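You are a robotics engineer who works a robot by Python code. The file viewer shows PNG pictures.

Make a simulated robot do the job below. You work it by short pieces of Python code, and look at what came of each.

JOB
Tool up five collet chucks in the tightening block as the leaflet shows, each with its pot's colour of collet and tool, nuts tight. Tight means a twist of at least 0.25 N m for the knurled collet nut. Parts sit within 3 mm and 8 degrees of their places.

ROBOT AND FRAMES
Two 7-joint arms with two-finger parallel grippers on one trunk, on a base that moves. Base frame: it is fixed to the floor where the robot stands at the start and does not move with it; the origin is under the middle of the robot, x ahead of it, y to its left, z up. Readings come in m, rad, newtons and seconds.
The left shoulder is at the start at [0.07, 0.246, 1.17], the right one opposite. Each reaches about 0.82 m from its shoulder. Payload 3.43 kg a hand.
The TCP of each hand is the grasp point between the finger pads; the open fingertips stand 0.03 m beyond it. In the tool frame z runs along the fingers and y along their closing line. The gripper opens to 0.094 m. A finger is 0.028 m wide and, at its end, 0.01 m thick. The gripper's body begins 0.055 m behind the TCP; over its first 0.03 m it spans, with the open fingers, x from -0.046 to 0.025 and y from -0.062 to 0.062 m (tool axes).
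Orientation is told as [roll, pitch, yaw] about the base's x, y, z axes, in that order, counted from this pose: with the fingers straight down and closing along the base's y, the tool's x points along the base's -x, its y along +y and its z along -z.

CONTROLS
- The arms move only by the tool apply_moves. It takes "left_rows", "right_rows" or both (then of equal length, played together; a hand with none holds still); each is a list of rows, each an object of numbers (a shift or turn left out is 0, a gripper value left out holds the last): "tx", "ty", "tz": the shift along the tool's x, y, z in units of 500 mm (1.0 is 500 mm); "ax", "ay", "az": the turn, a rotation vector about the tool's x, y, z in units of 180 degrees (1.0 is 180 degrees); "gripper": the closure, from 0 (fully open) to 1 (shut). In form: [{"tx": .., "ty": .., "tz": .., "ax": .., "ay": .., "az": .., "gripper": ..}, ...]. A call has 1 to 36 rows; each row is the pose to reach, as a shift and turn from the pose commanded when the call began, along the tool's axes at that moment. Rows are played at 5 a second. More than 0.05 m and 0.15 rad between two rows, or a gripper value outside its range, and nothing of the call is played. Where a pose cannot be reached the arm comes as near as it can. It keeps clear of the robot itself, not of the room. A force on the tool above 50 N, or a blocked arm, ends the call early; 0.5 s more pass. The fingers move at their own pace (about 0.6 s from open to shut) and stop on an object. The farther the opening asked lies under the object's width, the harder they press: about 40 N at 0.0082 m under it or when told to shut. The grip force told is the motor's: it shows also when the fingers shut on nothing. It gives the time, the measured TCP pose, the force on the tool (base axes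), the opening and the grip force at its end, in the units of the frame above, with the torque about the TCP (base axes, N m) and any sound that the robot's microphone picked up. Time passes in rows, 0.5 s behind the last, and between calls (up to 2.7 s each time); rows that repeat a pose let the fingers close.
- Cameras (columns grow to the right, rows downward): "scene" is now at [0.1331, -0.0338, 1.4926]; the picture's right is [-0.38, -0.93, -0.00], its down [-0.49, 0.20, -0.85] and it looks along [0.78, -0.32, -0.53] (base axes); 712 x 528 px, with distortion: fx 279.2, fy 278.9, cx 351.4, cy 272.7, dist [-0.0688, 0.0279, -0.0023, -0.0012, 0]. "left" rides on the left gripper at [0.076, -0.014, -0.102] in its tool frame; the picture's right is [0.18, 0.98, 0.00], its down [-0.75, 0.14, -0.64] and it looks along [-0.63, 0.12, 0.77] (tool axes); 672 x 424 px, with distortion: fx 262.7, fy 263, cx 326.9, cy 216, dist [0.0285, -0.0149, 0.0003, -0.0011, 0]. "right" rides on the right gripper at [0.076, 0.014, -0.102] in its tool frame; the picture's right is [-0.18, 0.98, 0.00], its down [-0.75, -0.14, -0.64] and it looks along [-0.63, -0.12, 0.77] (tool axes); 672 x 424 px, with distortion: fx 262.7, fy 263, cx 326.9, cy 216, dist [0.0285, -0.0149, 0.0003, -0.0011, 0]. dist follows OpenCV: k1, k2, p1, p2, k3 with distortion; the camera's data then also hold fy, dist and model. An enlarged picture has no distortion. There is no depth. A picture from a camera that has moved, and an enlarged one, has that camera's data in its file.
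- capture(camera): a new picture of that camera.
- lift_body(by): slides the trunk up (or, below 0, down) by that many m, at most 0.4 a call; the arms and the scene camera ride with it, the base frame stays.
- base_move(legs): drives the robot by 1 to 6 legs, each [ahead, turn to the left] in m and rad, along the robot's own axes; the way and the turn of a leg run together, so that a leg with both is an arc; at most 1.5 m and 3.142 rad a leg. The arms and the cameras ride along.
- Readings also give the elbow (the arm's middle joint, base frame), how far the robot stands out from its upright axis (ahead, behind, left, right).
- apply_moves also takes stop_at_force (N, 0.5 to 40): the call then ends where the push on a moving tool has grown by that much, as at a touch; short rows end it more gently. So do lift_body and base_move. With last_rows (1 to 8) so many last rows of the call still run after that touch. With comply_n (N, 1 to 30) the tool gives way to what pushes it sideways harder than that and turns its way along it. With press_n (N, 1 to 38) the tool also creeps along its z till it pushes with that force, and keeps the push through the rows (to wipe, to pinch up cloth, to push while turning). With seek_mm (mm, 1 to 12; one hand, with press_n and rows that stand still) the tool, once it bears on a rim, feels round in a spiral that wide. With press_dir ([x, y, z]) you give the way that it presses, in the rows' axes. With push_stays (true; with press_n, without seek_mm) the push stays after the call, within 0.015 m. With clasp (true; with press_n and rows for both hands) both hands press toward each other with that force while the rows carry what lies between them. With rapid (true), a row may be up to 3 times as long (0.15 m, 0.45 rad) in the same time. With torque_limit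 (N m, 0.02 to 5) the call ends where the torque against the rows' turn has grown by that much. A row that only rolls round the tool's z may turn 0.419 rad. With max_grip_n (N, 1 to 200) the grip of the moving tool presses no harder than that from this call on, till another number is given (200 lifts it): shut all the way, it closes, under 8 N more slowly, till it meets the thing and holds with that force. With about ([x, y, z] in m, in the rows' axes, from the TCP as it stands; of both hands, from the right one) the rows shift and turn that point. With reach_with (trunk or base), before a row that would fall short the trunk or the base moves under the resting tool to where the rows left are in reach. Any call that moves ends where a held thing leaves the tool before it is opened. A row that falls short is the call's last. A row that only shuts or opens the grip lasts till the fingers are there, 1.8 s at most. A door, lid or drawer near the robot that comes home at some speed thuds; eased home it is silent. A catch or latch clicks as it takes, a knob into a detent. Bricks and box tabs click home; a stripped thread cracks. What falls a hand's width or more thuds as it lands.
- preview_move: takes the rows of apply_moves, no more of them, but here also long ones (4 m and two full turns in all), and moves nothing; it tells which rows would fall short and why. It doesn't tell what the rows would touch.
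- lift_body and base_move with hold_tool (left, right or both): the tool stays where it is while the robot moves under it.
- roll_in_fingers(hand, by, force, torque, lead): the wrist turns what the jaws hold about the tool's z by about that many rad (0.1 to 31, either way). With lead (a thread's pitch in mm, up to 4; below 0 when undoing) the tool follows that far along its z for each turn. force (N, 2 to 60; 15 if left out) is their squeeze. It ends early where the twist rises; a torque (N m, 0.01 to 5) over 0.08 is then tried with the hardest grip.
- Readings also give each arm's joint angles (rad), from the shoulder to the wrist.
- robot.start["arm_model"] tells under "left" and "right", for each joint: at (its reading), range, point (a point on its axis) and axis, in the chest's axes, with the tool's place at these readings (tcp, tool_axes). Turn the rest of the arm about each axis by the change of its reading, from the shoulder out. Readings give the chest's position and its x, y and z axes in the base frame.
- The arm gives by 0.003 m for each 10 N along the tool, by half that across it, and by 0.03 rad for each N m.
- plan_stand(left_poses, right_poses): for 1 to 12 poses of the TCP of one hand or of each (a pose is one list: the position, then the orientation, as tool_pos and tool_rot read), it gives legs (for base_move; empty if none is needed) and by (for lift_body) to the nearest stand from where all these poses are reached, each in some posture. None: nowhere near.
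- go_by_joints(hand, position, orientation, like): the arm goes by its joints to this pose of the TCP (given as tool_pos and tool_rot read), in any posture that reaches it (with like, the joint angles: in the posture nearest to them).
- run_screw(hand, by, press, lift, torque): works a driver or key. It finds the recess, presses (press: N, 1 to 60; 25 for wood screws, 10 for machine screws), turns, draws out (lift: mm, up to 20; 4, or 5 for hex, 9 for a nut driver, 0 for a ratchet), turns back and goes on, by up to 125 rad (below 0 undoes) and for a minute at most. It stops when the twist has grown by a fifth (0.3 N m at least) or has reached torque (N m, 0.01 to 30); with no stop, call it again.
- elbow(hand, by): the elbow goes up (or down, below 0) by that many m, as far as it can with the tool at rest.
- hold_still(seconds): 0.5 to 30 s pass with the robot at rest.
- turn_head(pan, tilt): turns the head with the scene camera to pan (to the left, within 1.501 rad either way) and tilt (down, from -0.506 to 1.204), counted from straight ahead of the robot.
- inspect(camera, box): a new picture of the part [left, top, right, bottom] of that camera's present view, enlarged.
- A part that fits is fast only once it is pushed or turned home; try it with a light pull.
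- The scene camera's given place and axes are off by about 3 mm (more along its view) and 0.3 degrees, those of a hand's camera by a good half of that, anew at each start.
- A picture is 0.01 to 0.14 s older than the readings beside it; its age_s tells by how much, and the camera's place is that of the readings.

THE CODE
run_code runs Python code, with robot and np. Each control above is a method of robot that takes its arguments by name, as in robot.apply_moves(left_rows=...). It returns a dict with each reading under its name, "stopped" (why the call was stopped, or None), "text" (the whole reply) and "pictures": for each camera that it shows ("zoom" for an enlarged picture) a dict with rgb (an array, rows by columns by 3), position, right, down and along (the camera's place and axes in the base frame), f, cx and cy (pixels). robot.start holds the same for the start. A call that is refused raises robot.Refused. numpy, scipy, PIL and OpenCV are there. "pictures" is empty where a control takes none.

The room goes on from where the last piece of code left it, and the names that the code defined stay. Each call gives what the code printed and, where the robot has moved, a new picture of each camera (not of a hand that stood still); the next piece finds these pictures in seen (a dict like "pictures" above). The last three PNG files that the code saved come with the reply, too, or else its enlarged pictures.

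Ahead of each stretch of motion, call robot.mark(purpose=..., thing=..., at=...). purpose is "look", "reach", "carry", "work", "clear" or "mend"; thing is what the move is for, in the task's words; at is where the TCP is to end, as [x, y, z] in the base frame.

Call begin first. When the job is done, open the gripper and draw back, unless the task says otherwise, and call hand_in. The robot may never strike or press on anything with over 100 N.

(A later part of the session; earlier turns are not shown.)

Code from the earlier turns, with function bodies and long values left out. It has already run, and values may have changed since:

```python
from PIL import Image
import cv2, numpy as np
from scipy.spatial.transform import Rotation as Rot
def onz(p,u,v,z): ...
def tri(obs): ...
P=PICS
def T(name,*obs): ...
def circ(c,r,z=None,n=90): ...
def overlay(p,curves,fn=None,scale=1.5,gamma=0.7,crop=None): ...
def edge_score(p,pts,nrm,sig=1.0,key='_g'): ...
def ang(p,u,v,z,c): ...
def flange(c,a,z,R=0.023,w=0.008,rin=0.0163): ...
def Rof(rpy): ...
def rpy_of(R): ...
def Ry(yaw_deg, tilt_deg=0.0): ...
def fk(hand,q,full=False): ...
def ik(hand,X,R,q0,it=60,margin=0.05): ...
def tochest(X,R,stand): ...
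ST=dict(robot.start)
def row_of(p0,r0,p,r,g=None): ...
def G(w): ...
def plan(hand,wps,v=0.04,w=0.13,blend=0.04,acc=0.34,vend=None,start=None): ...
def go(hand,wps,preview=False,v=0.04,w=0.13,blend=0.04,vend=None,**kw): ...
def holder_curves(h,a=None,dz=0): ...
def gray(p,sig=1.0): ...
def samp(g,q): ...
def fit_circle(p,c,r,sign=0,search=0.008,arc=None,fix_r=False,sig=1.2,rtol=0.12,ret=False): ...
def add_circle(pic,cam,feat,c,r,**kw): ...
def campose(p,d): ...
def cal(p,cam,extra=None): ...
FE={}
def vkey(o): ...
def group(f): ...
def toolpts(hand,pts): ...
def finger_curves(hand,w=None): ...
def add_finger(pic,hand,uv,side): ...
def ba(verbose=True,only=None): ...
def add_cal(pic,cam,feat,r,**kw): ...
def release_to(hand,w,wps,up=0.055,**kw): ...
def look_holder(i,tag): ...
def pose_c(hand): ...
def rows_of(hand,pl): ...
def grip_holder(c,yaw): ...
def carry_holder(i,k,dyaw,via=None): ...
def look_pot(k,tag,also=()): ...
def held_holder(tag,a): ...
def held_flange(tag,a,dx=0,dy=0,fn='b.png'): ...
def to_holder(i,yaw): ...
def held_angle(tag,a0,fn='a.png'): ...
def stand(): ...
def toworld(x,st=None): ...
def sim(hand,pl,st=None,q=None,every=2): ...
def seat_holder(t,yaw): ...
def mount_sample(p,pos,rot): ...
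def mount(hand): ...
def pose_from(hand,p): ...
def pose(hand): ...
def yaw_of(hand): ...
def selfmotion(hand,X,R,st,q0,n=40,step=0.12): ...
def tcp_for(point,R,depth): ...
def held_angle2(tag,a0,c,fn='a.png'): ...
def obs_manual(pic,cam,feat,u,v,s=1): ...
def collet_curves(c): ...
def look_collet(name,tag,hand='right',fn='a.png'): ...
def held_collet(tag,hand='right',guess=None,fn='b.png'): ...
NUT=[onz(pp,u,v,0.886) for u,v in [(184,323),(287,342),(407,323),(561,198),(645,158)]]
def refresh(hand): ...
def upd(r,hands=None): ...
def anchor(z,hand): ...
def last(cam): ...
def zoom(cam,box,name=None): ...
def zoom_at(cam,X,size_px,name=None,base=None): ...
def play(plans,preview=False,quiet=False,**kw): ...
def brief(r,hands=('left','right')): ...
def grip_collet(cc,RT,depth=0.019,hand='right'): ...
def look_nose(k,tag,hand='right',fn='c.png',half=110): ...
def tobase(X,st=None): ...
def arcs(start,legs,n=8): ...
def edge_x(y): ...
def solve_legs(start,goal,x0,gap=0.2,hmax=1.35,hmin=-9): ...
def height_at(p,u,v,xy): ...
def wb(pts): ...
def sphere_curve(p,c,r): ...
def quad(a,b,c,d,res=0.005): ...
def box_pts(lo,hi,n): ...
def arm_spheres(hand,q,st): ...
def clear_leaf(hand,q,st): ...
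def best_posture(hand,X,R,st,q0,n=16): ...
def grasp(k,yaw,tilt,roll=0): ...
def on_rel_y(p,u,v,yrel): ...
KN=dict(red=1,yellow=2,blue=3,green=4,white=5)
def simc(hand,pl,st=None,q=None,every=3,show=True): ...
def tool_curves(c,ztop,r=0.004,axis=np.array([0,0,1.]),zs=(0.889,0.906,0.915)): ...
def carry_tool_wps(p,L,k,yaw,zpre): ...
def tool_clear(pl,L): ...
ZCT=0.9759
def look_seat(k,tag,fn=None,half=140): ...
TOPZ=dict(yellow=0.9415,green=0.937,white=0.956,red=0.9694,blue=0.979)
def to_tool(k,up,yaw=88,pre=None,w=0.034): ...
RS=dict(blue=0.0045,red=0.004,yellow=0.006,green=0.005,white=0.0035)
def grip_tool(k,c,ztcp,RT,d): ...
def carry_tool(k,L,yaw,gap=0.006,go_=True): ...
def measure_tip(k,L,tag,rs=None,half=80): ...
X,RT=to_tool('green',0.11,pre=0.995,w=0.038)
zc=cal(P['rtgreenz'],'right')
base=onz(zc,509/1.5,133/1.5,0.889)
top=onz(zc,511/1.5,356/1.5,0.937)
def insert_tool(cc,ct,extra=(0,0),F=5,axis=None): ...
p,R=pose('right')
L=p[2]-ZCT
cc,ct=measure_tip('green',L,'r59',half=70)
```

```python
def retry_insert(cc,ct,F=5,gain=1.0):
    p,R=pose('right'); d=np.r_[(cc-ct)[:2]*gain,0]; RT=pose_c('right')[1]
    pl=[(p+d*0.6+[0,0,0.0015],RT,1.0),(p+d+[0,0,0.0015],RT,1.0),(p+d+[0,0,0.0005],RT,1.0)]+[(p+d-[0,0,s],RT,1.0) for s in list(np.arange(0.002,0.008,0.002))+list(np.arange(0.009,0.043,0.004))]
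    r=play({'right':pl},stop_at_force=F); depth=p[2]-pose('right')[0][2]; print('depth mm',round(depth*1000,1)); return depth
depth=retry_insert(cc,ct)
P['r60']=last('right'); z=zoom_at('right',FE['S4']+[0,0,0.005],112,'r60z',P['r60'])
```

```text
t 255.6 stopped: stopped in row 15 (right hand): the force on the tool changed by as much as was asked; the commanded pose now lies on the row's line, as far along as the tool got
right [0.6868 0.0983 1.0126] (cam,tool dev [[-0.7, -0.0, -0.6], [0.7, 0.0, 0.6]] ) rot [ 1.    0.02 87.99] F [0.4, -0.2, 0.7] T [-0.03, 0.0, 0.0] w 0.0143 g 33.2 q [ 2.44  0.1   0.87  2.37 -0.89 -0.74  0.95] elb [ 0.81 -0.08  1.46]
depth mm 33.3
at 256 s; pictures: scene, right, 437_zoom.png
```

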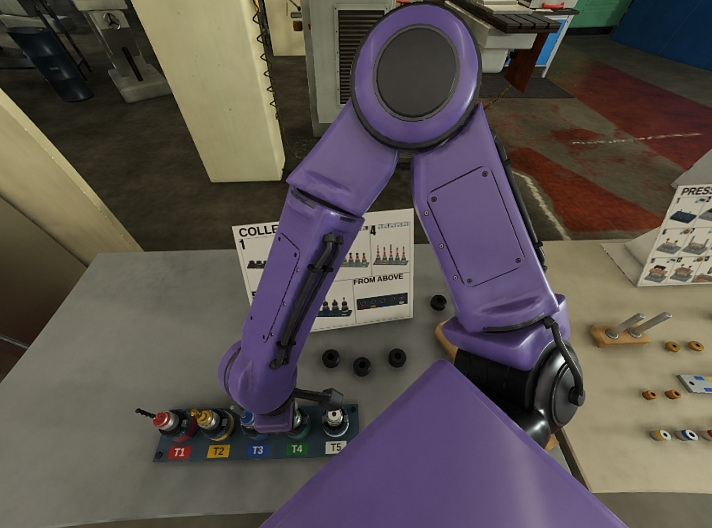

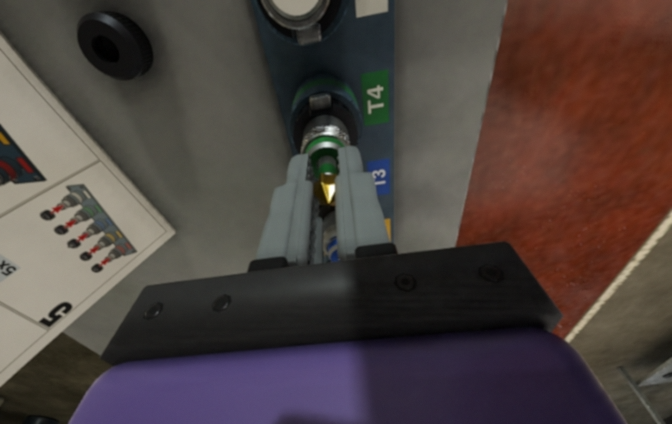

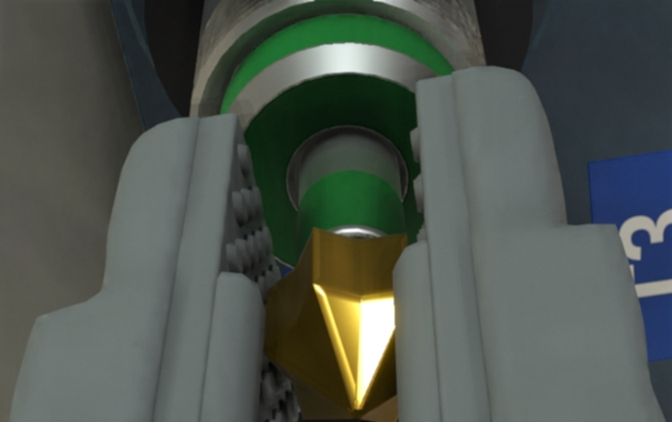

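```python
X,RT=to_tool('white',0.11,pre=1.002,w=0.034)
q2,e=ik('right',*tochest(np.r_[X[:2],0.948],RT,stand()),np.array(ST['right_joint angles'])); print(clear_leaf('right',q2,stand()))
z=zoom_at('scene',NUT[1],110,'s61n'); Image.fromarray((255*(z['rgb']/255.)**0.55).astype(np.uint8)).save('b.png')
```

```text
0 [0.687 0.098 1.013] err 0.0000 q [ 2.44  0.1   0.87  2.37 -0.9  -0.74  0.95] elbow [ 0.815 -0.077  1.461] clear 0.228
5 [0.73  0.088 1.134] err 0.0000 q [ 2.62  0.48  0.98  2.36 -0.48 -1.22  0.77] elbow [ 0.83  -0.196  1.475] clear 0.252
10 [0.917 0.041 1.181] err 0.0000 q [ 2.64  0.83  0.73  2.05 -0.47 -1.63  0.41] elbow [ 0.856 -0.285  1.425] clear 0.118
15 [ 1.108 -0.007  1.2  ] err 0.0000 q [ 2.4   0.82  0.73  1.4  -0.44 -1.83 -0.03] elbow [ 0.887 -0.26   1.394] clear 0.041
20 [ 1.188 -0.027  1.066] err 0.0000 q [ 2.01  0.76  0.76  1.07 -0.58 -1.56 -0.37] elbow [ 0.923 -0.221  1.327] clear 0.048
25 [ 1.188 -0.027  0.977] err 0.0000 q [ 1.82  0.74  0.76  1.03 -0.66 -1.36 -0.46] elbow [ 0.932 -0.207  1.288] clear 0.046
27 [ 1.188 -0.027  0.952] err 0.0001 q [ 1.76  0.72  0.77  0.99 -0.66 -1.32 -0.48] elbow [ 0.934 -0.201  1.275] clear 0.028
min clear 0.028
28 rows; every row is in reach
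t 261.3 stopped: None
right [ 1.1879 -0.0295  1.0031] (cam,tool dev [[-0.2, 0.6, -0.1], [0.2, -1.2, 0.3]] ) rot [ 0.13 -0.17 87.88] F [-0.7, 0.6, 0.8] T [0.04, -0.02, 0.0] w 0.0346 g 0.1 q [ 1.9   0.75  0.73  1.05 -0.62 -1.41 -0.44] elb [ 0.93 -0.21  1.3 ]
clear 0.05449781901970199
0.0252119629699667
at 261 s; pictures: scene, right, a.png, b.png
```

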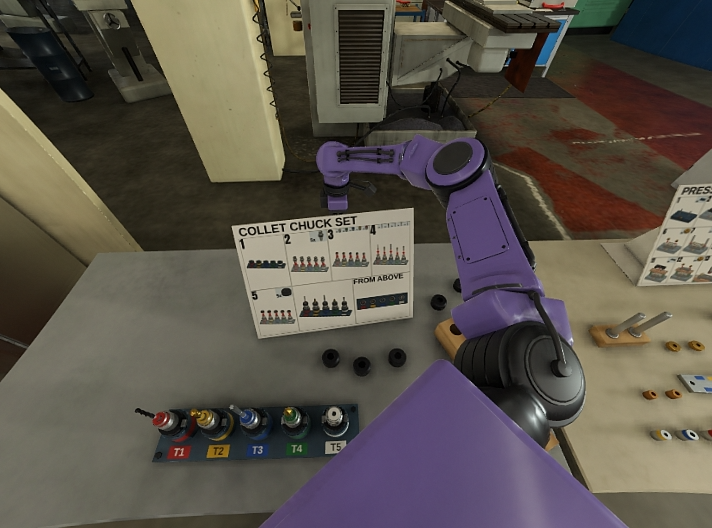

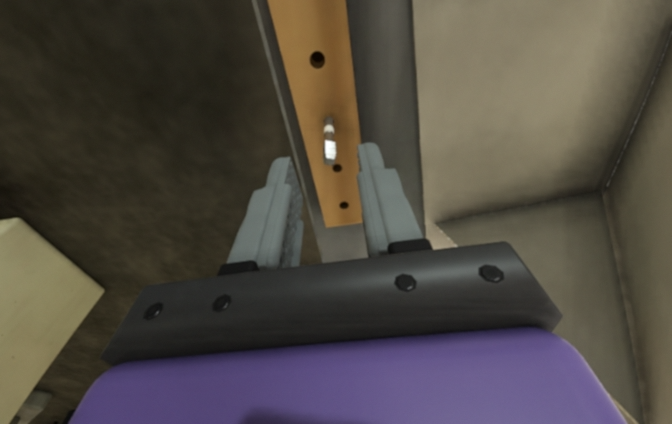

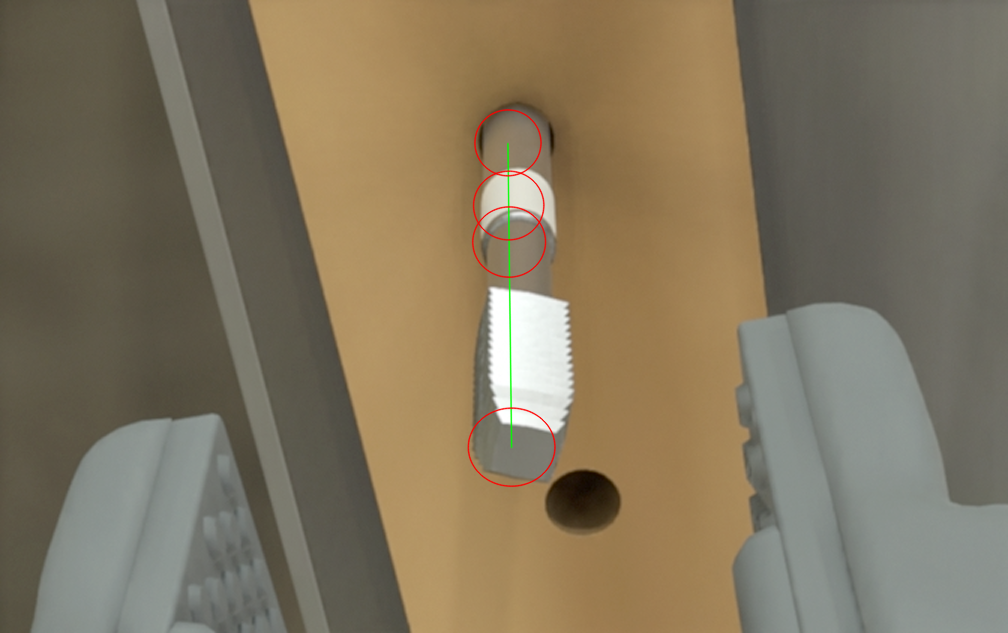

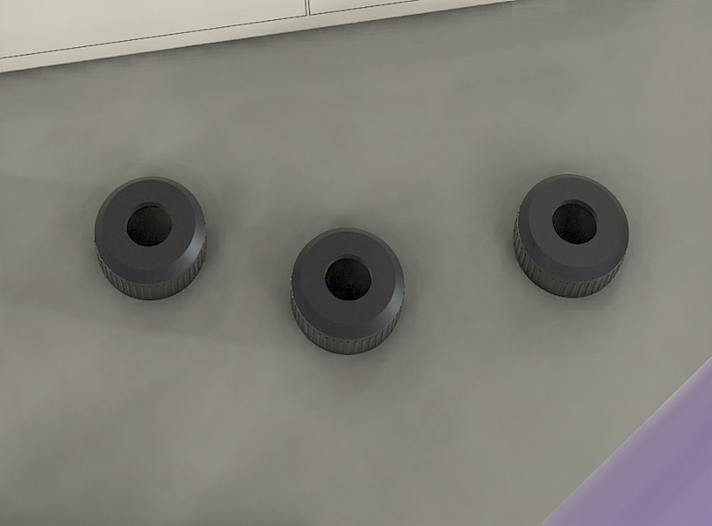

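```python
zc=cal(P['rtwhitez'],'right'); base=onz(zc,517/1.5,139/1.5,0.889); top=onz(zc,521/1.5,450/1.5,0.956); print(base,top)
RS['white']=0.0036
L=grip_tool('white',(base+top)/2,0.948,RT,0.008); print(L)
p,R=pose('right')
wps=[(np.r_[p[:2],1.17],RT),([1.14,p[1],1.25],RT)]
pl=plan('right',wps,blend=0.04); q=simc('right',pl,every=50); print(tool_clear(pl,L))
pv=play({'right':pl},preview=True); assert 'every row is in reach' in pv['text']
robot.mark(purpose='carry',thing='white tool',at=list(np.r_[FE['N5'][:2],ZCT+L-0.033]))
r=play({'right':pl})
r=upd(robot.base_move(legs=[[-0.14,0.0]])); brief(r,('right',)); print(r['robot x, y, heading'],r['chest position'])
```

```text
[ 1.1872 -0.0273  0.889 ] [ 1.1875 -0.0267  0.956 ]
t 263.7 stopped: None
right [ 1.1876 -0.0273  0.947 ] (cam,tool dev [[0.0, -0.4, -0.3], [0.4, 0.2, -0.9]] ) rot [ 0.23 -0.08 87.9 ] F [0.3, 0.9, 0.6] T [0.04, 0.0, 0.02] w 0.0089 g 34.6 q [ 1.77  0.71  0.74  0.98 -0.64 -1.3  -0.5 ] elb [ 0.93 -0.2   1.27]
0.08050386651401131
0 [ 1.188 -0.027  0.955] err 0.0001 q [ 1.79  0.72  0.74  1.   -0.64 -1.32 -0.49] elbow [ 0.933 -0.2    1.278] clear 0.030
10 [ 1.14  -0.027  1.25 ] err 0.0001 q [ 2.41  0.75  0.72  1.16 -0.3  -2.   -0.1 ] elbow [ 0.884 -0.242  1.403] clear 0.096
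min clear 0.030
0.07467970283361934
11 rows; every row is in reach
t 266.3 stopped: None
right [ 1.1404 -0.0274  1.2507] (cam,tool dev [[0.2, 0.2, -0.0], [-0.0, -0.3, 0.5]] ) rot [-0.02 -0.09 87.82] F [-0.2, 0.2, -0.9] T [-0.01, 0.03, -0.02] w 0.0089 g 34.1 q [ 2.4   0.76  0.74  1.16 -0.31 -2.   -0.09] elb [ 0.89 -0.24  1.4 ]
t 268.4 stopped: None
right [ 1.0269 -0.1055  1.2515] (cam,tool dev [[-0.8, -0.4, -0.7], [0.8, 0.4, 0.7]] ) rot [-0.   -0.16 87.88] F [0.8, 0.6, -0.7] T [0.0, 0.02, -0.02] w 0.0089 g 33.9 q [ 2.4   0.75  0.74  1.16 -0.31 -2.   -0.09] elb [ 0.77 -0.32  1.4 ]
[0.3316, -0.1012, 0.6] [0.3342, -0.0979, 1.2511]
at 268 s; pictures: scene, right, left
```

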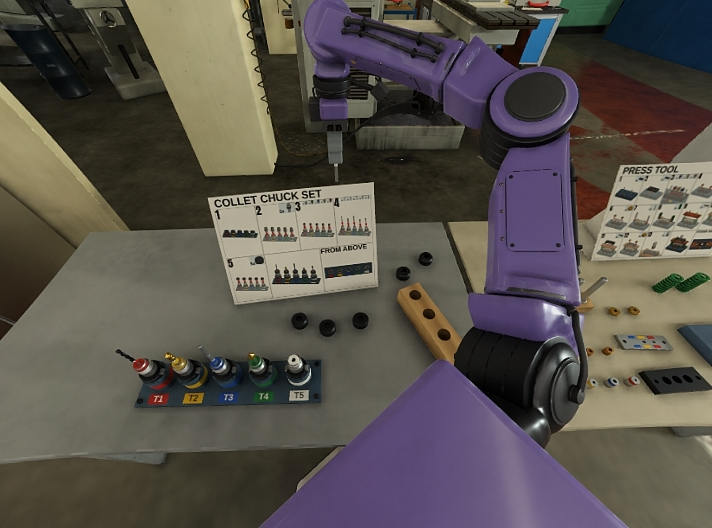

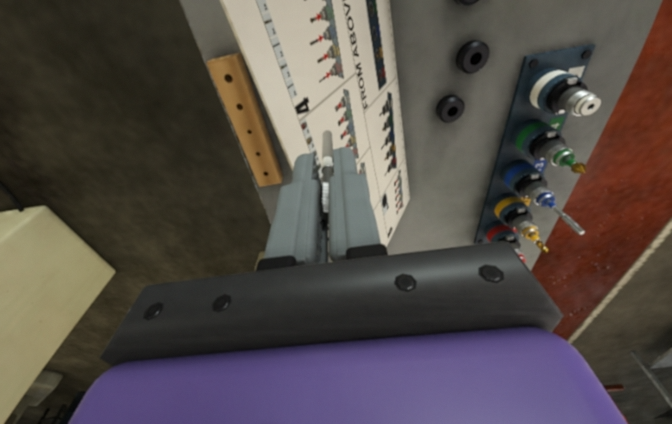

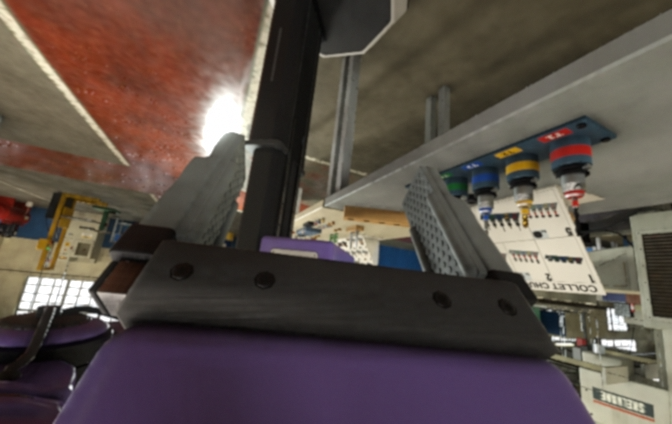

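```python
t=FE['N5']; RT=Ry(55); zpre=ZCT+L+0.006
wps=[([0.93,-0.07,1.235],Ry(80)),(np.r_[t[:2],zpre+0.06],RT),(np.r_[t[:2],zpre],RT)]
pl=plan('right',wps,blend=0.04,vend=0.12); q=simc('right',pl,every=5); print(tool_clear(pl,L))
pv=play({'right':pl+plan('right',[(pl[-1][0]-[0,0,0.045],RT)],start=pl[-1][:2])},preview=True); assert 'every row is in reach' in pv['text']
r=play({'right':pl})
cc,ct=measure_tip('white',L,'r62',half=75)
```

```text
0 [ 1.02  -0.103  1.25 ] err 0.0002 q [ 2.42  0.77  0.73  1.21 -0.32 -2.   -0.06] elbow [ 0.771 -0.325  1.403] clear 0.096
5 [ 0.866 -0.048  1.206] err 0.0000 q [ 2.66  0.81  0.65  1.85 -0.41 -1.71  0.49] elbow [ 0.741 -0.358  1.428] clear 0.177
10 [0.709 0.007 1.135] err 0.0000 q [ 2.67  0.56  0.73  2.23 -0.5  -1.25  1.02] elbow [ 0.721 -0.296  1.469] clear 0.274
15 [0.683 0.016 1.065] err 0.0001 q [ 2.54  0.4   0.7   2.28 -0.7  -0.99  1.14] elbow [ 0.728 -0.243  1.464] clear 0.261
16 [0.683 0.016 1.062] err 0.0000 q [ 2.53  0.4   0.7   2.28 -0.71 -0.98  1.14] elbow [ 0.729 -0.241  1.464] clear 0.260
min clear 0.096
0.0734447100295525
21 rows; every row is in reach
t 272.2 stopped: None
right [0.6821 0.016  1.0635] (cam,tool dev [[0.3, 0.4, -0.3], [-0.4, -0.4, 0.6]] ) rot [-0.09 -0.05 54.89] F [-0.3, 0.2, -0.7] T [0.03, 0.01, -0.02] w 0.0089 g 34.9 q [ 2.54  0.38  0.7   2.27 -0.69 -0.97  1.13] elb [ 0.72 -0.24  1.47]
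S5 [0.6825 0.0163 0.9759] d [-0.08  0.32] 11.32 1.75
tip [0.682  0.0153 0.983 ] tip-seat mm [-0.58 -0.97  7.07] tool frame [ 0.69 -0.13 80.5 ] 2.26
at 272 s; pictures: scene, right, a.png, b.png
```

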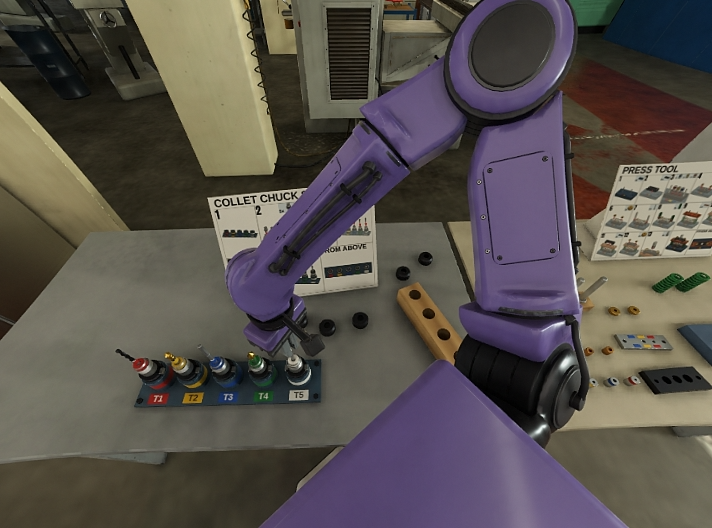

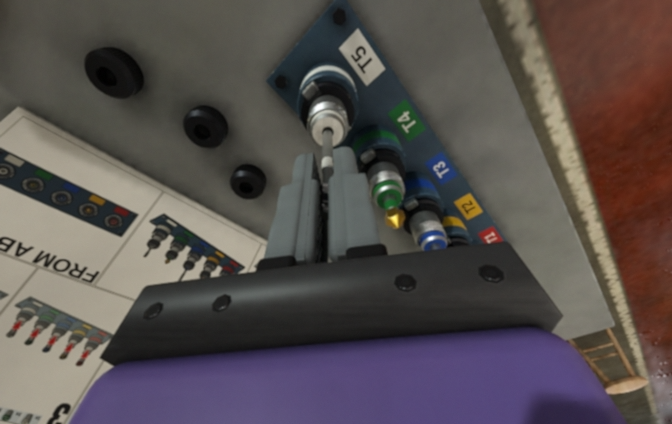

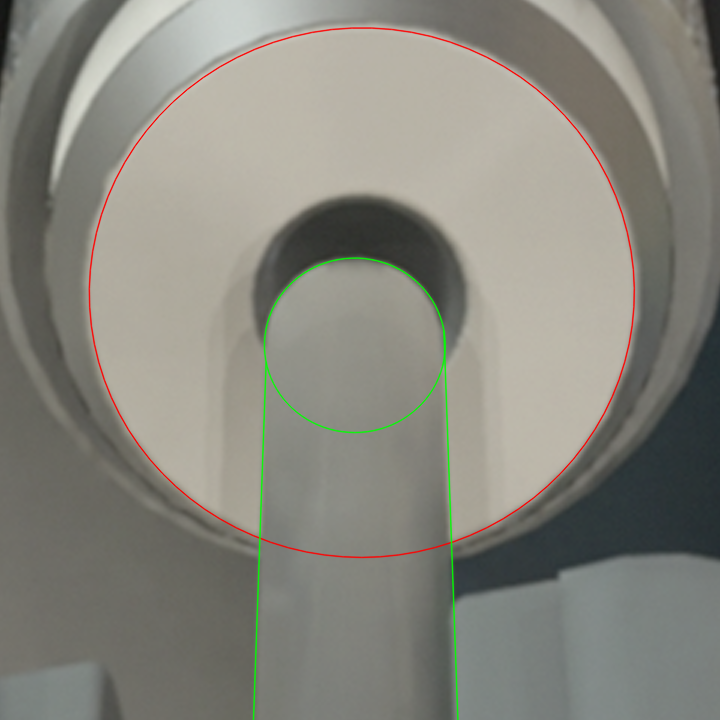

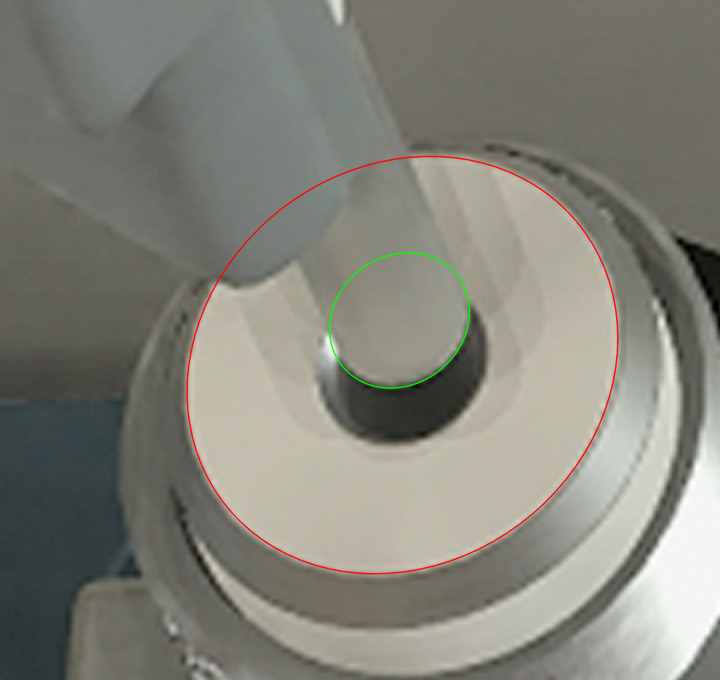

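```python
z=zoom_at('right',NUT[2],112,'r62n3',P['r62']); z=zoom_at('right',NUT[1],112,'r62n2',P['r62'])
depth=insert_tool(cc,ct)
P['r63']=last('right'); z=zoom_at('right',FE['S5']+[0,0,0.005],112,'r63z',P['r63'])
z=zoom_at('right',NUT[2]-[0,0,0.01],112,'r63n3',P['r63'])
z=zoom('right',[0,190,200,330],'r63leaf')
Image.fromarray(P['r63z']['rgb']).save('a.png')
Image.fromarray(cv2.resize((255*(P['r63n3']['rgb']/255.)**0.5).astype(np.uint8),None,fx=1.5,fy=1.5)).save('b.png')
Image.fromarray(cv2.resize(P['r63leaf']['rgb'],None,fx=1.5,fy=1.5)).save('c.png')
```

```text
t 275.8 stopped: stopped in row 15 (right hand): the force on the tool changed by as much as was asked; the commanded pose now lies on the row's line, as far along as the tool got
right [0.6826 0.0174 1.0234] (cam,tool dev [[-0.2, 0.6, 0.6], [0.2, -0.6, -0.6]] ) rot [-0.1  -0.05 55.02] F [0.2, -0.1, 1.9] T [0.0, -0.03, -0.01] w 0.0089 g 34.9 q [ 2.45  0.31  0.65  2.26 -0.82 -0.85  1.16] elb [ 0.73 -0.21  1.45]
depth mm 33.0
at 276 s; pictures: scene, right, a.png, b.png, c.png
```

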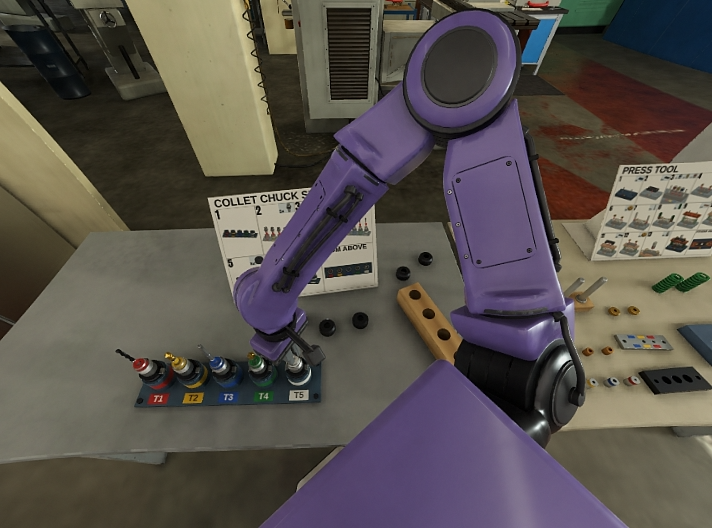

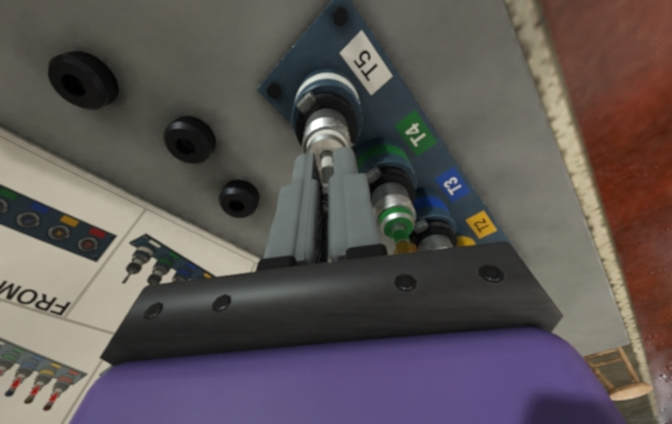

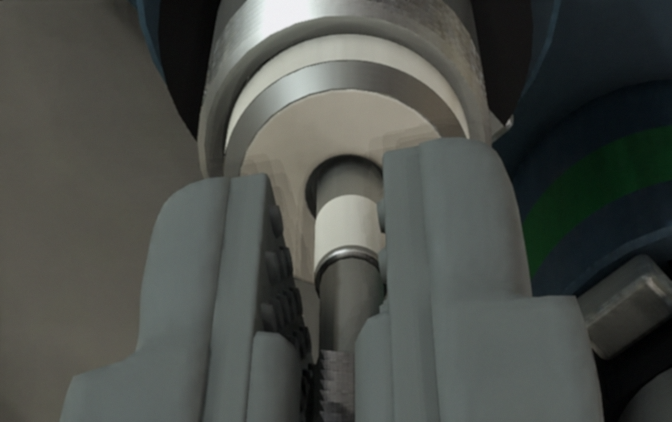

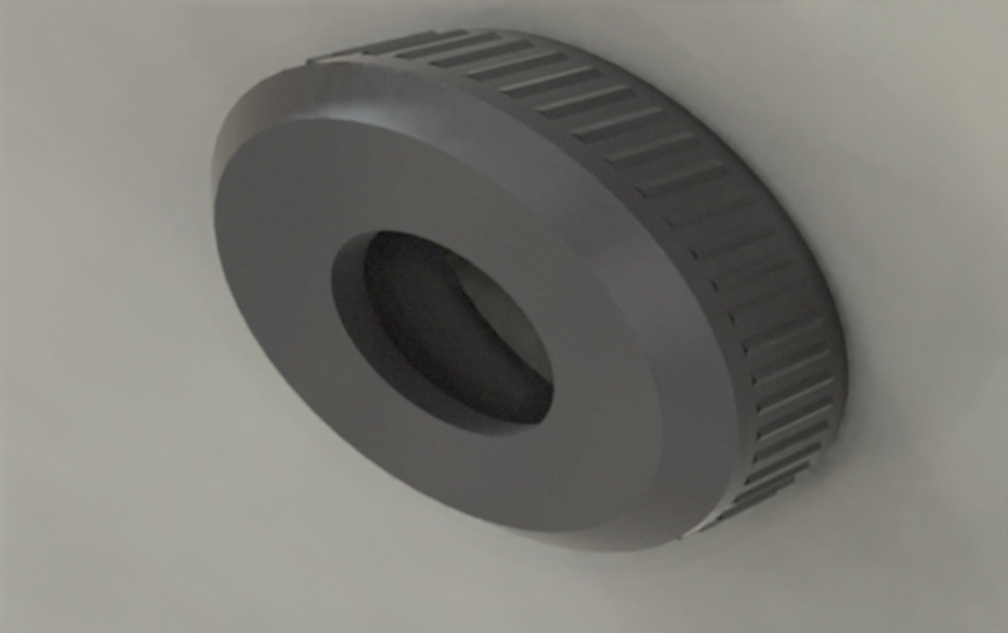

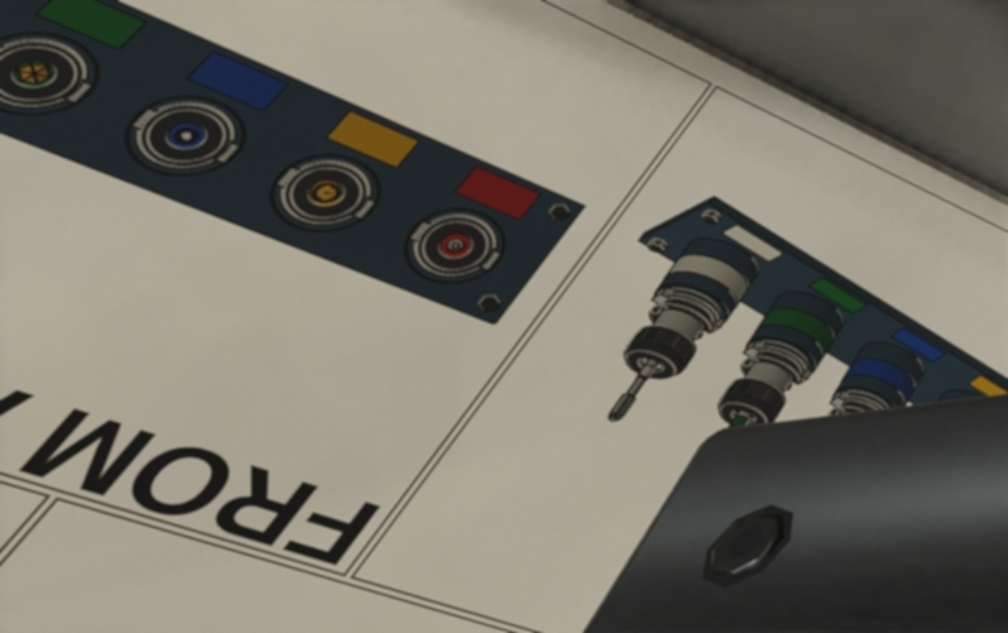

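```python
X,e=tri([(cal(P['r63n3'],'right'),442/1.5,333/1.5),(cal(P['s61n'],'scene'),574,221.5),(cal(P['parts1'],'scene'),407,323)]); print(X,e)
zc=cal(P['r63n3'],'right')
c0=onz(zc,442/1.5,333/1.5,0.885)
c1,r1,s=fit_circle(zc,c0,0.0087,search=0.001,rtol=0.15); c2,r2,s2=fit_circle(zc,c0,0.0175,search=0.001,rtol=0.15); print(c1,r1,s,c2,r2,s2)
def nut_curves(c): return [circ(c,0.0087),circ(c,0.0175),(circ(c,0.021,c[2]-0.005),(0,255,0)),(circ(c,0.021,c[2]-0.024),(0,255,255))]
overlay(zc,nut_curves(c1),'a.png',gamma=0.5)
zs=cal(P['s61n'],'scene')
for i,(u,v) in enumerate([(149,224),(348,277),(574,221.5)]): NUT[i]=onz(zs,u,v,0.885)
print(NUT); overlay(zs,sum([nut_curves(n_) for n_ in NUT[:3]],[]),'b.png',gamma=0.5)
```

```text
[ 0.8165 -0.1456  0.8876] [0.00021011849412548537, 0.00033600481709265037, 0.0002486523335919132]
[ 0.8184 -0.1465  0.885 ] 0.008961754239212886 1.5362777242171601 [ 0.8185 -0.1465  0.885 ] 0.018008791298134697 1.2825512319801524
[array([0.8326, 0.0178, 0.885 ]), array([ 0.8045, -0.0564,  0.885 ]), array([ 0.8175, -0.1465,  0.885 ]), array([ 0.968 , -0.2976,  0.886 ]), array([ 1.021 , -0.3845,  0.886 ])]
at 276 s; pictures: a.png, b.png
```

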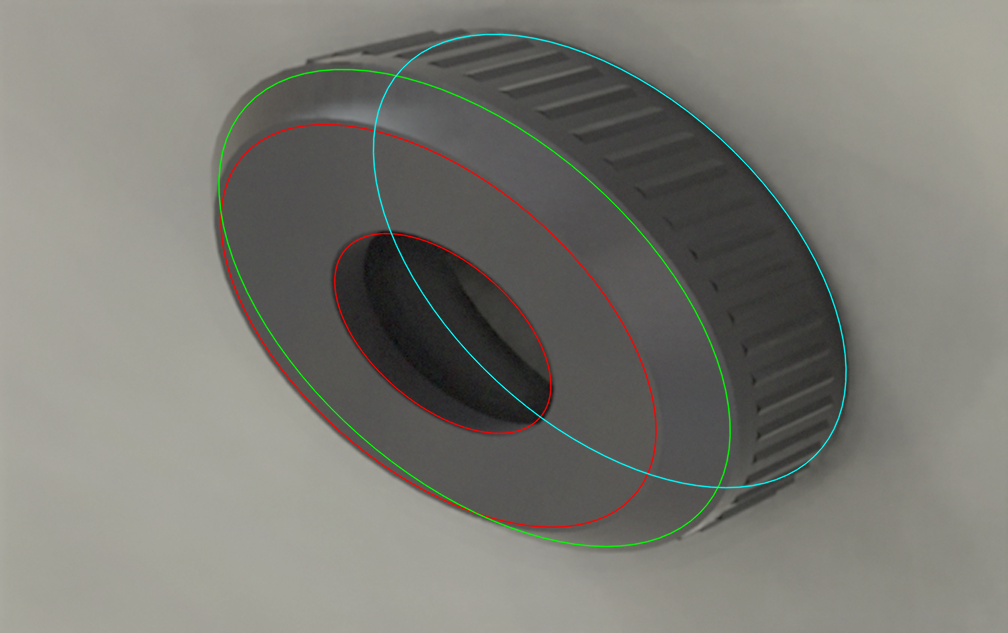

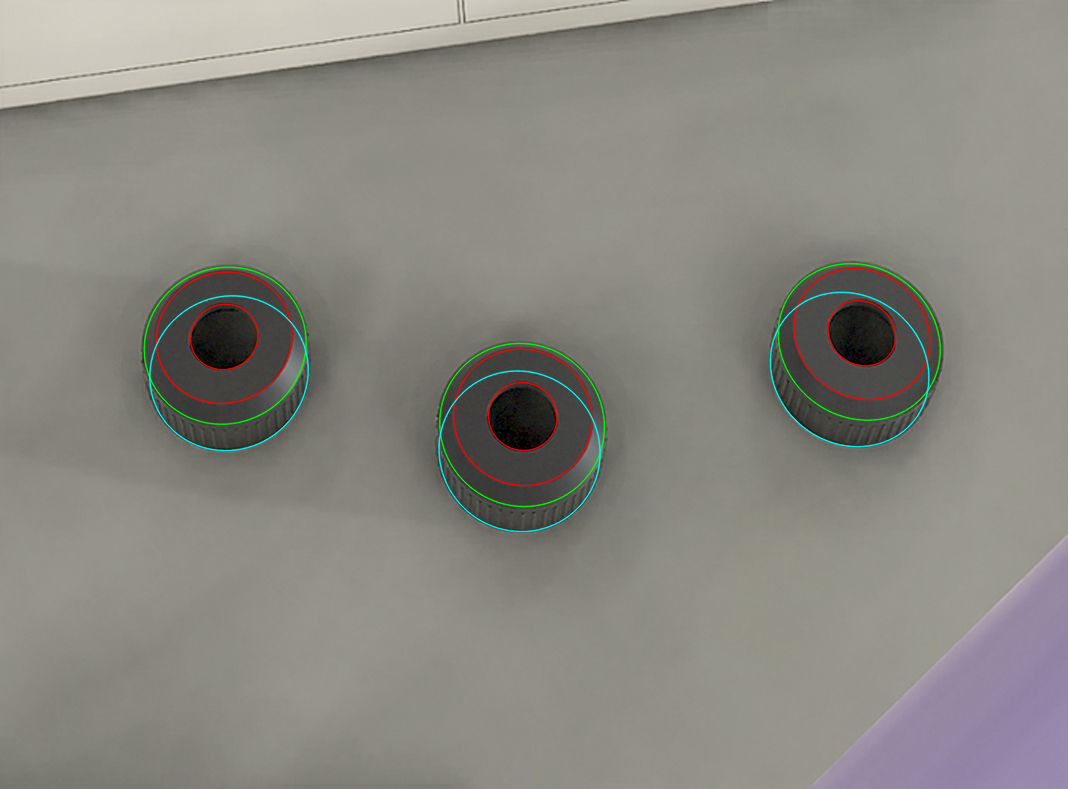

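```python
ZN=0.885
r33=cal(P['r33'],'right'); NUT[3]=onz(r33,315,99,ZN); NUT[4]=onz(r33,244,47,ZN); print(NUT[3],NUT[4])
def look_nut(i,tag,fn='a.png'):
    P[tag]=last('right'); z=zoom_at('right',NUT[i]-[0,0,0.006],130,tag+'z',P[tag]); zc=cal(z,'right')
    c1,r1,s=fit_circle(zc,np.r_[NUT[i][:2],ZN],0.009,search=0.004,sign=1,rtol=0.05); c2,r2,s2=fit_circle(zc,c1,0.018,search=0.0006,rtol=0.05)
    print('nut',c1,round(r1*1000,2),round(s,2),c2,round(r2*1000,2),round(s2,2)); overlay(zc,nut_curves(c1),fn,gamma=0.5,scale=1); return c1
def nut_curves(c): return [circ(c,0.009),circ(c,0.018),(circ(c,0.0215,c[2]-0.005),(0,255,0)),(circ(c,0.0215,c[2]-0.024),(0,255,255))]
c=NUT[3]; RT=Ry(5)
pl=release_to('right',0.03,[([0.80,-0.12,1.08],Ry(35),G(0.05)),(np.r_[c[:2],1.03],RT,G(0.06)),(np.r_[c[:2],0.94],RT,G(0.06))],up=0.075,blend=0.04)
full=pl+plan('right',[(np.r_[c[:2],0.8985],RT)],start=pl[-1][:2])
q=simc('right',full,every=4)
pv=play({'right':full},preview=True)
```

```text
[ 0.9659 -0.2992  0.885 ] [ 1.0176 -0.3846  0.885 ]
0 [0.683 0.017 1.023] err 0.0000 q [ 2.45  0.31  0.65  2.26 -0.82 -0.85  1.16] elbow [ 0.733 -0.212  1.454] clear 0.240
4 [ 0.706 -0.009  1.095] err 0.0000 q [ 2.66  0.52  0.64  2.3  -0.61 -1.08  1.11] elbow [ 0.719 -0.288  1.471] clear 0.259
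8 [ 0.804 -0.124  1.078] err 0.0000 q [ 2.92  0.85  0.13  2.31 -0.77 -1.18  1.06] elbow [ 0.71  -0.4    1.435] clear 0.175
12 [ 0.904 -0.233  1.049] err 0.0000 q [ 2.9   1.85  0.34  2.05 -0.99 -2.21  1.48] elbow [ 0.697 -0.49   1.178] clear 0.095
16 [ 0.966 -0.299  0.966] err 0.0000 q [ 2.95  2.03  0.26  1.74 -1.3  -2.09  1.27] elbow [ 0.683 -0.478  1.128] clear 0.026
20 [ 0.966 -0.299  0.919] err 0.0001 q [ 2.96  2.06  0.17  1.69 -1.42 -1.93  1.17] elbow [ 0.679 -0.474  1.118] clear 0.021
22 [ 0.966 -0.299  0.898] err 0.0002 q [ 2.96  2.02  0.09  1.66 -1.46 -1.82  1.12] elbow [ 0.682 -0.476  1.124] clear 0.021
min clear 0.021
23 rows; every row is in reach
at 276 s; pictures: scene
```

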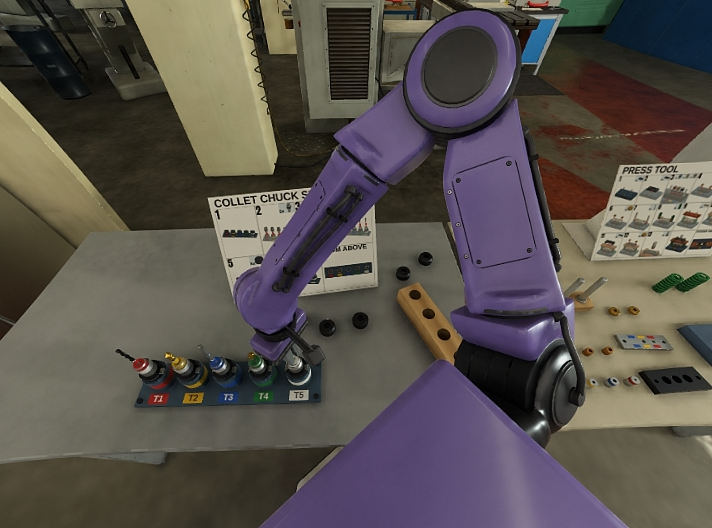

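```python
RT=Ry(88)
pl=release_to('right',0.03,[([0.89,-0.10,1.085],Ry(70),G(0.05)),(np.r_[c[:2],1.04],RT,G(0.058)),(np.r_[c[:2],0.94],RT,G(0.058))],up=0.075,blend=0.05)
full=pl+plan('right',[(np.r_[c[:2],0.8985],RT)],start=pl[-1][:2])
q=simc('right',full,every=3)
pv=play({'right':full},preview=True); assert 'every row is in reach' in pv['text']
robot.mark(purpose='reach',thing='collet nut',at=list(np.r_[c[:2],0.8985]))
r=play({'right':pl})
cn=look_nut(3,'r64')
z=zoom_at('scene',FE['S3']+[0,0,0.02],220,'s64'); Image.fromarray(cv2.resize(z['rgb'],None,fx=1.5,fy=1.5)).save('b.png')
```

```text
0 [0.683 0.017 1.023] err 0.0000 q [ 2.45  0.31  0.65  2.26 -0.82 -0.85  1.16] elbow [ 0.733 -0.212  1.454] clear 0.240
3 [0.688 0.015 1.084] err 0.0000 q [ 2.58  0.43  0.71  2.27 -0.63 -1.04  1.11] elbow [ 0.722 -0.256  1.47 ] clear 0.267
6 [ 0.787 -0.042  1.092] err 0.0000 q [ 2.62  0.73  0.52  2.19 -0.7  -1.24  0.77] elbow [ 0.744 -0.338  1.434] clear 0.187
9 [ 0.885 -0.107  1.083] err 0.0000 q [ 2.61  0.97  0.4   2.   -0.77 -1.4   0.4 ] elbow [ 0.752 -0.393  1.387] clear 0.102
12 [ 0.933 -0.212  1.06 ] err 0.0002 q [ 2.88  1.36  0.15  1.93 -0.92 -1.65  0.09] elbow [ 0.727 -0.471  1.308] clear 0.055
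15 [ 0.966 -0.298  1.002] err 0.0000 q [ 2.89  1.9   0.32  1.77 -1.17 -2.08 -0.14] elbow [ 0.691 -0.489  1.162] clear 0.045
18 [ 0.966 -0.299  0.94 ] err 0.0001 q [ 2.94  2.01  0.2   1.72 -1.36 -1.96 -0.25] elbow [ 0.683 -0.479  1.13 ] clear 0.042
21 [ 0.966 -0.299  0.904] err 0.0002 q [ 2.96  2.04  0.11  1.66 -1.45 -1.85 -0.32] elbow [ 0.681 -0.475  1.121] clear 0.041
22 [ 0.966 -0.299  0.898] err 0.0001 q [ 2.96  2.02  0.08  1.66 -1.45 -1.81 -0.33] elbow [ 0.683 -0.476  1.125] clear 0.041
min clear 0.041
23 rows; every row is in reach
t 280.0 stopped: None
right [ 0.9659 -0.3007  0.9388] (cam,tool dev [[-0.8, -0.7, -0.2], [0.8, 0.3, -0.1]] ) rot [ 0.16 -0.26 87.83] F [1.1, 0.1, 0.4] T [-0.01, 0.0, -0.01] w 0.0573 g 0.0 q [ 2.52  1.6   0.29  1.71 -1.21 -1.48 -0.37] elb [ 0.71 -0.49  1.23]
nut [ 0.9665 -0.2968  0.885 ] 9.0 1.53 [ 0.9665 -0.2968  0.885 ] 18.11 1.21
at 280 s; pictures: scene, right, a.png, b.png
```

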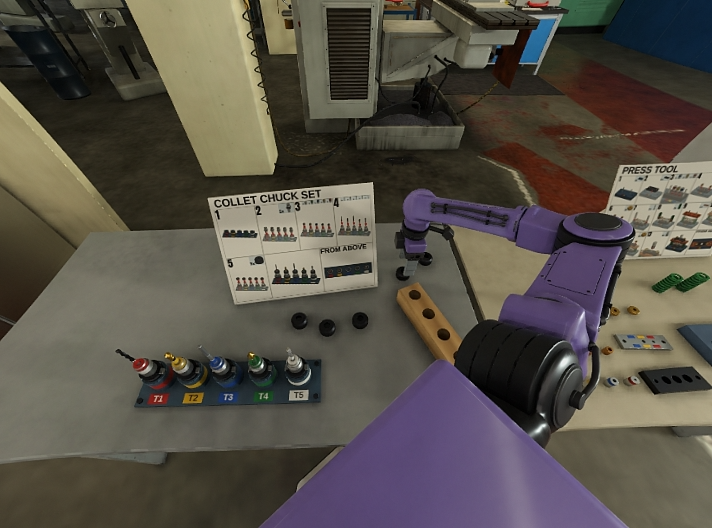

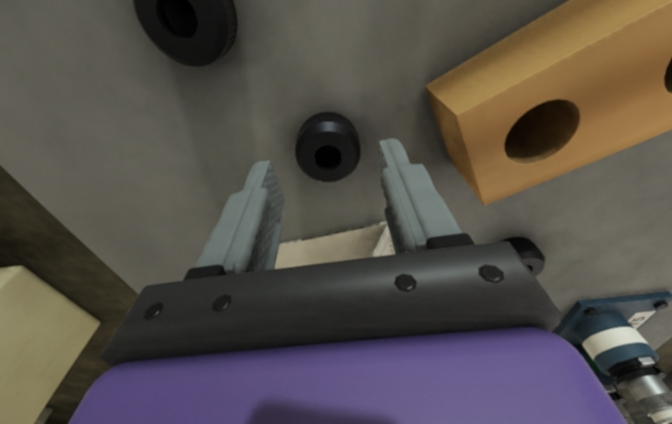

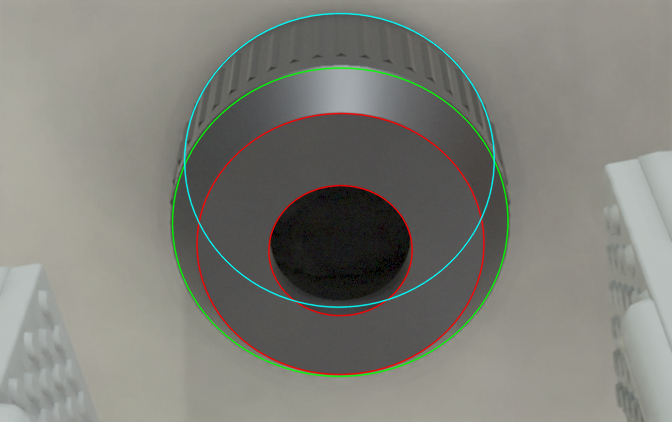

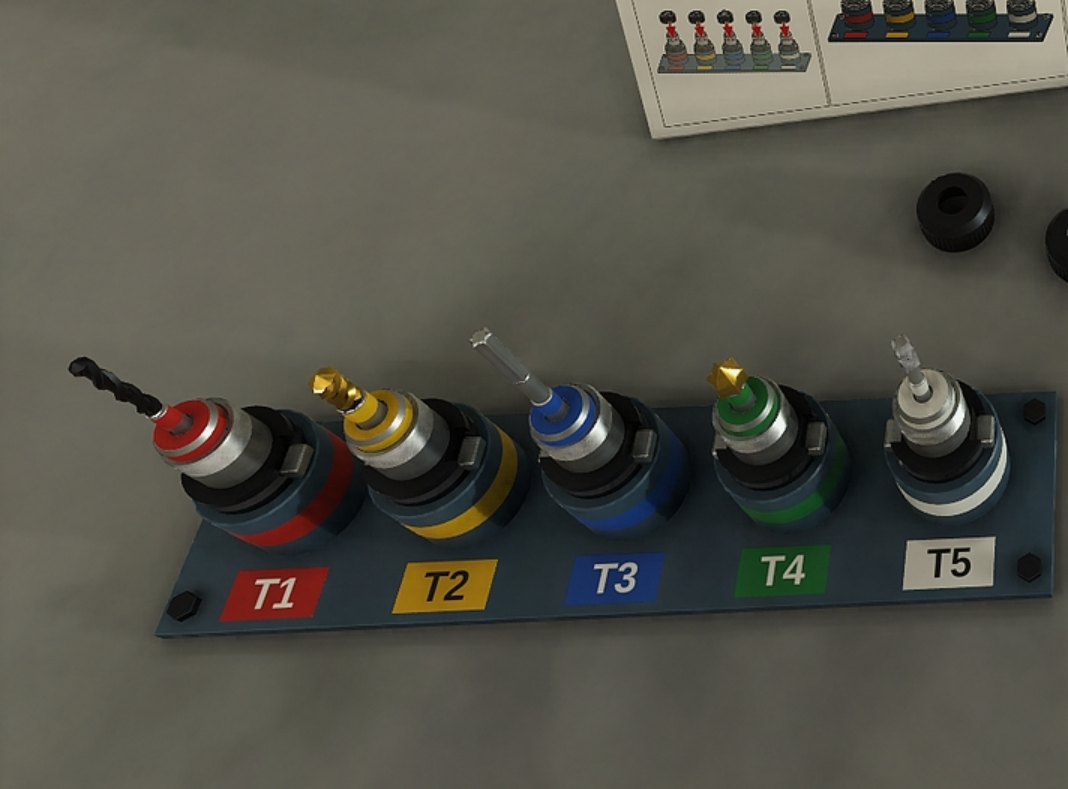

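```python
def grip_nut(cn,RT,z=0.8985):
    X=np.r_[cn[:2],z]; p,_=pose('right')
    pl=plan('right',[(np.r_[X[:2],p[2]-0.012],RT,G(0.058)),(X,RT,G(0.053))],v=0.022,blend=0.006)+[(X,RT,G(0.047)),(X,RT,G(0.03))]
    r=play({'right':pl},max_grip_n=25); p,R=pose('right')
    assert r['right_grasp_force']>12 and 0.037<r['right_width']<0.046
    return R.T@(np.r_[cn[:2],ZN]-p)
def held_nut(tag,guess,fn='b.png'):
    P[tag]=last('right'); p,R=pose('right'); c=p+R@guess
    z=zoom_at('right',c-[0,0,0.012],150,tag+'hn',P[tag]); zc=cal(z,'right'); y=yaw_of('right')
    c2,r2,s2=fit_circle(zc,c,0.018,search=0.002,rtol=0.05); c1,r1,s=fit_circle(zc,c2,0.009,search=0.001,rtol=0.05)
    print('held nut',np.round(R.T@(c1-p)*1000,2),round(r1*1000,2),np.round(R.T@(c2-p)*1000,2),round(r2*1000,2)); overlay(zc,nut_curves(c1),fn,gamma=0.5,scale=1); return R.T@(c1-p)
HN=grip_nut(cn,RT); HN=held_nut('r65',HN,'a.png')
TTOP={KN[k]:TOPZ[k]+0.076 for k in KN}; print(TTOP)
p,R=pose('right'); t=FE['S5']; RT=Ry(130); zb=HN[2]+0.024
tgt=np.r_[t[:2]-(RT@HN)[:2],TTOP[5]+0.01+zb]
wps=[(np.r_[p[:2],1.02],Ry(88)),([0.85,-0.13,1.095],Ry(108)),(tgt+[0,0,0.018],RT),(tgt,RT)]
pl=plan('right',wps,blend=0.04,vend=0.15); q=simc('right',pl,every=3)
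pv=play({'right':pl+plan('right',[(np.r_[tgt[:2],0.99],RT)],start=pl[-1][:2])},preview=True); assert 'every row is in reach' in pv['text']
robot.mark(purpose='carry',thing='collet nut',at=list(np.r_[tgt[:2],1.003]))
r=play({'right':pl})
HN=held_nut('r66',HN,'b.png')
z=zoom_at('right',FE['S5']+[0,0,0.005],112,'r66z',P['r66']); cc=look_seat(5,'r66z','c.png',half=100)
```

```text
t 282.2 stopped: None
right [ 0.9662 -0.2956  0.8984] (cam,tool dev [[-0.0, 0.4, -0.2], [-0.4, 1.1, 0.0]] ) rot [ 0.09 -0.19 87.89] F [-0.4, 0.1, 0.3] T [-0.01, -0.02, -0.01] w 0.0429 g 23.1 q [ 2.32  1.39  0.25  1.65 -1.16 -1.16 -0.48] elb [ 0.74 -0.47  1.27]
held nut [ 1.89  0.05 13.37] 8.95 [ 1.88  0.05 13.37] 17.98
{1: 1.0454, 2: 1.0175, 3: 1.055, 4: 1.0130000000000001, 5: 1.032}
0 [ 0.966 -0.296  0.906] err 0.0000 q [ 2.38  1.43  0.23  1.66 -1.17 -1.21 -0.46] elbow [ 0.734 -0.47   1.266] clear 0.038
3 [ 0.964 -0.293  1.   ] err 0.0000 q [ 2.65  1.73  0.42  1.78 -1.14 -1.85 -0.21] elbow [ 0.698 -0.497  1.208] clear 0.040
6 [ 0.907 -0.212  1.058] err 0.0001 q [ 2.66  1.59  0.48  2.03 -0.97 -1.92 -0.04] elbow [ 0.715 -0.487  1.247] clear 0.077
9 [ 0.839 -0.122  1.094] err 0.0000 q [ 2.6   1.23  0.55  2.18 -0.83 -1.68 -0.03] elbow [ 0.745 -0.44   1.334] clear 0.148
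12 [ 0.751 -0.044  1.096] err 0.0000 q [ 2.47  0.9   0.76  2.29 -0.78 -1.45  0.01] elbow [ 0.765 -0.363  1.391] clear 0.220
15 [0.691 0.009 1.097] err 0.0000 q [ 2.38  0.65  0.92  2.27 -0.74 -1.34  0.04] elbow [ 0.768 -0.291  1.416] clear 0.270
18 [0.681 0.017 1.079] err 0.0000 q [ 2.33  0.6   0.92  2.27 -0.8  -1.29  0.05] elbow [ 0.771 -0.272  1.413] clear 0.269
min clear 0.038
25 rows; every row is in reach
t 286.4 stopped: None
right [0.6813 0.0172 1.0792] (cam,tool dev [[-0.6, 0.1, -0.1], [0.6, -0.1, 0.1]] ) rot [ -0.35  -0.01 129.83] F [0.4, -0.1, -1.1] T [0.0, 0.03, -0.03] w 0.0429 g 23.6 q [ 2.33  0.6   0.93  2.27 -0.81 -1.28  0.06] elb [ 0.77 -0.27  1.42]
held nut [ 1.93  0.07 13.37] 8.98 [ 1.86  0.05 13.37] 18.02
S5 [0.6825 0.0169 0.9759] d [-0.12  0.91] 11.46 1.59
at 286 s; pictures: scene, right, a.png, b.png, c.png
```

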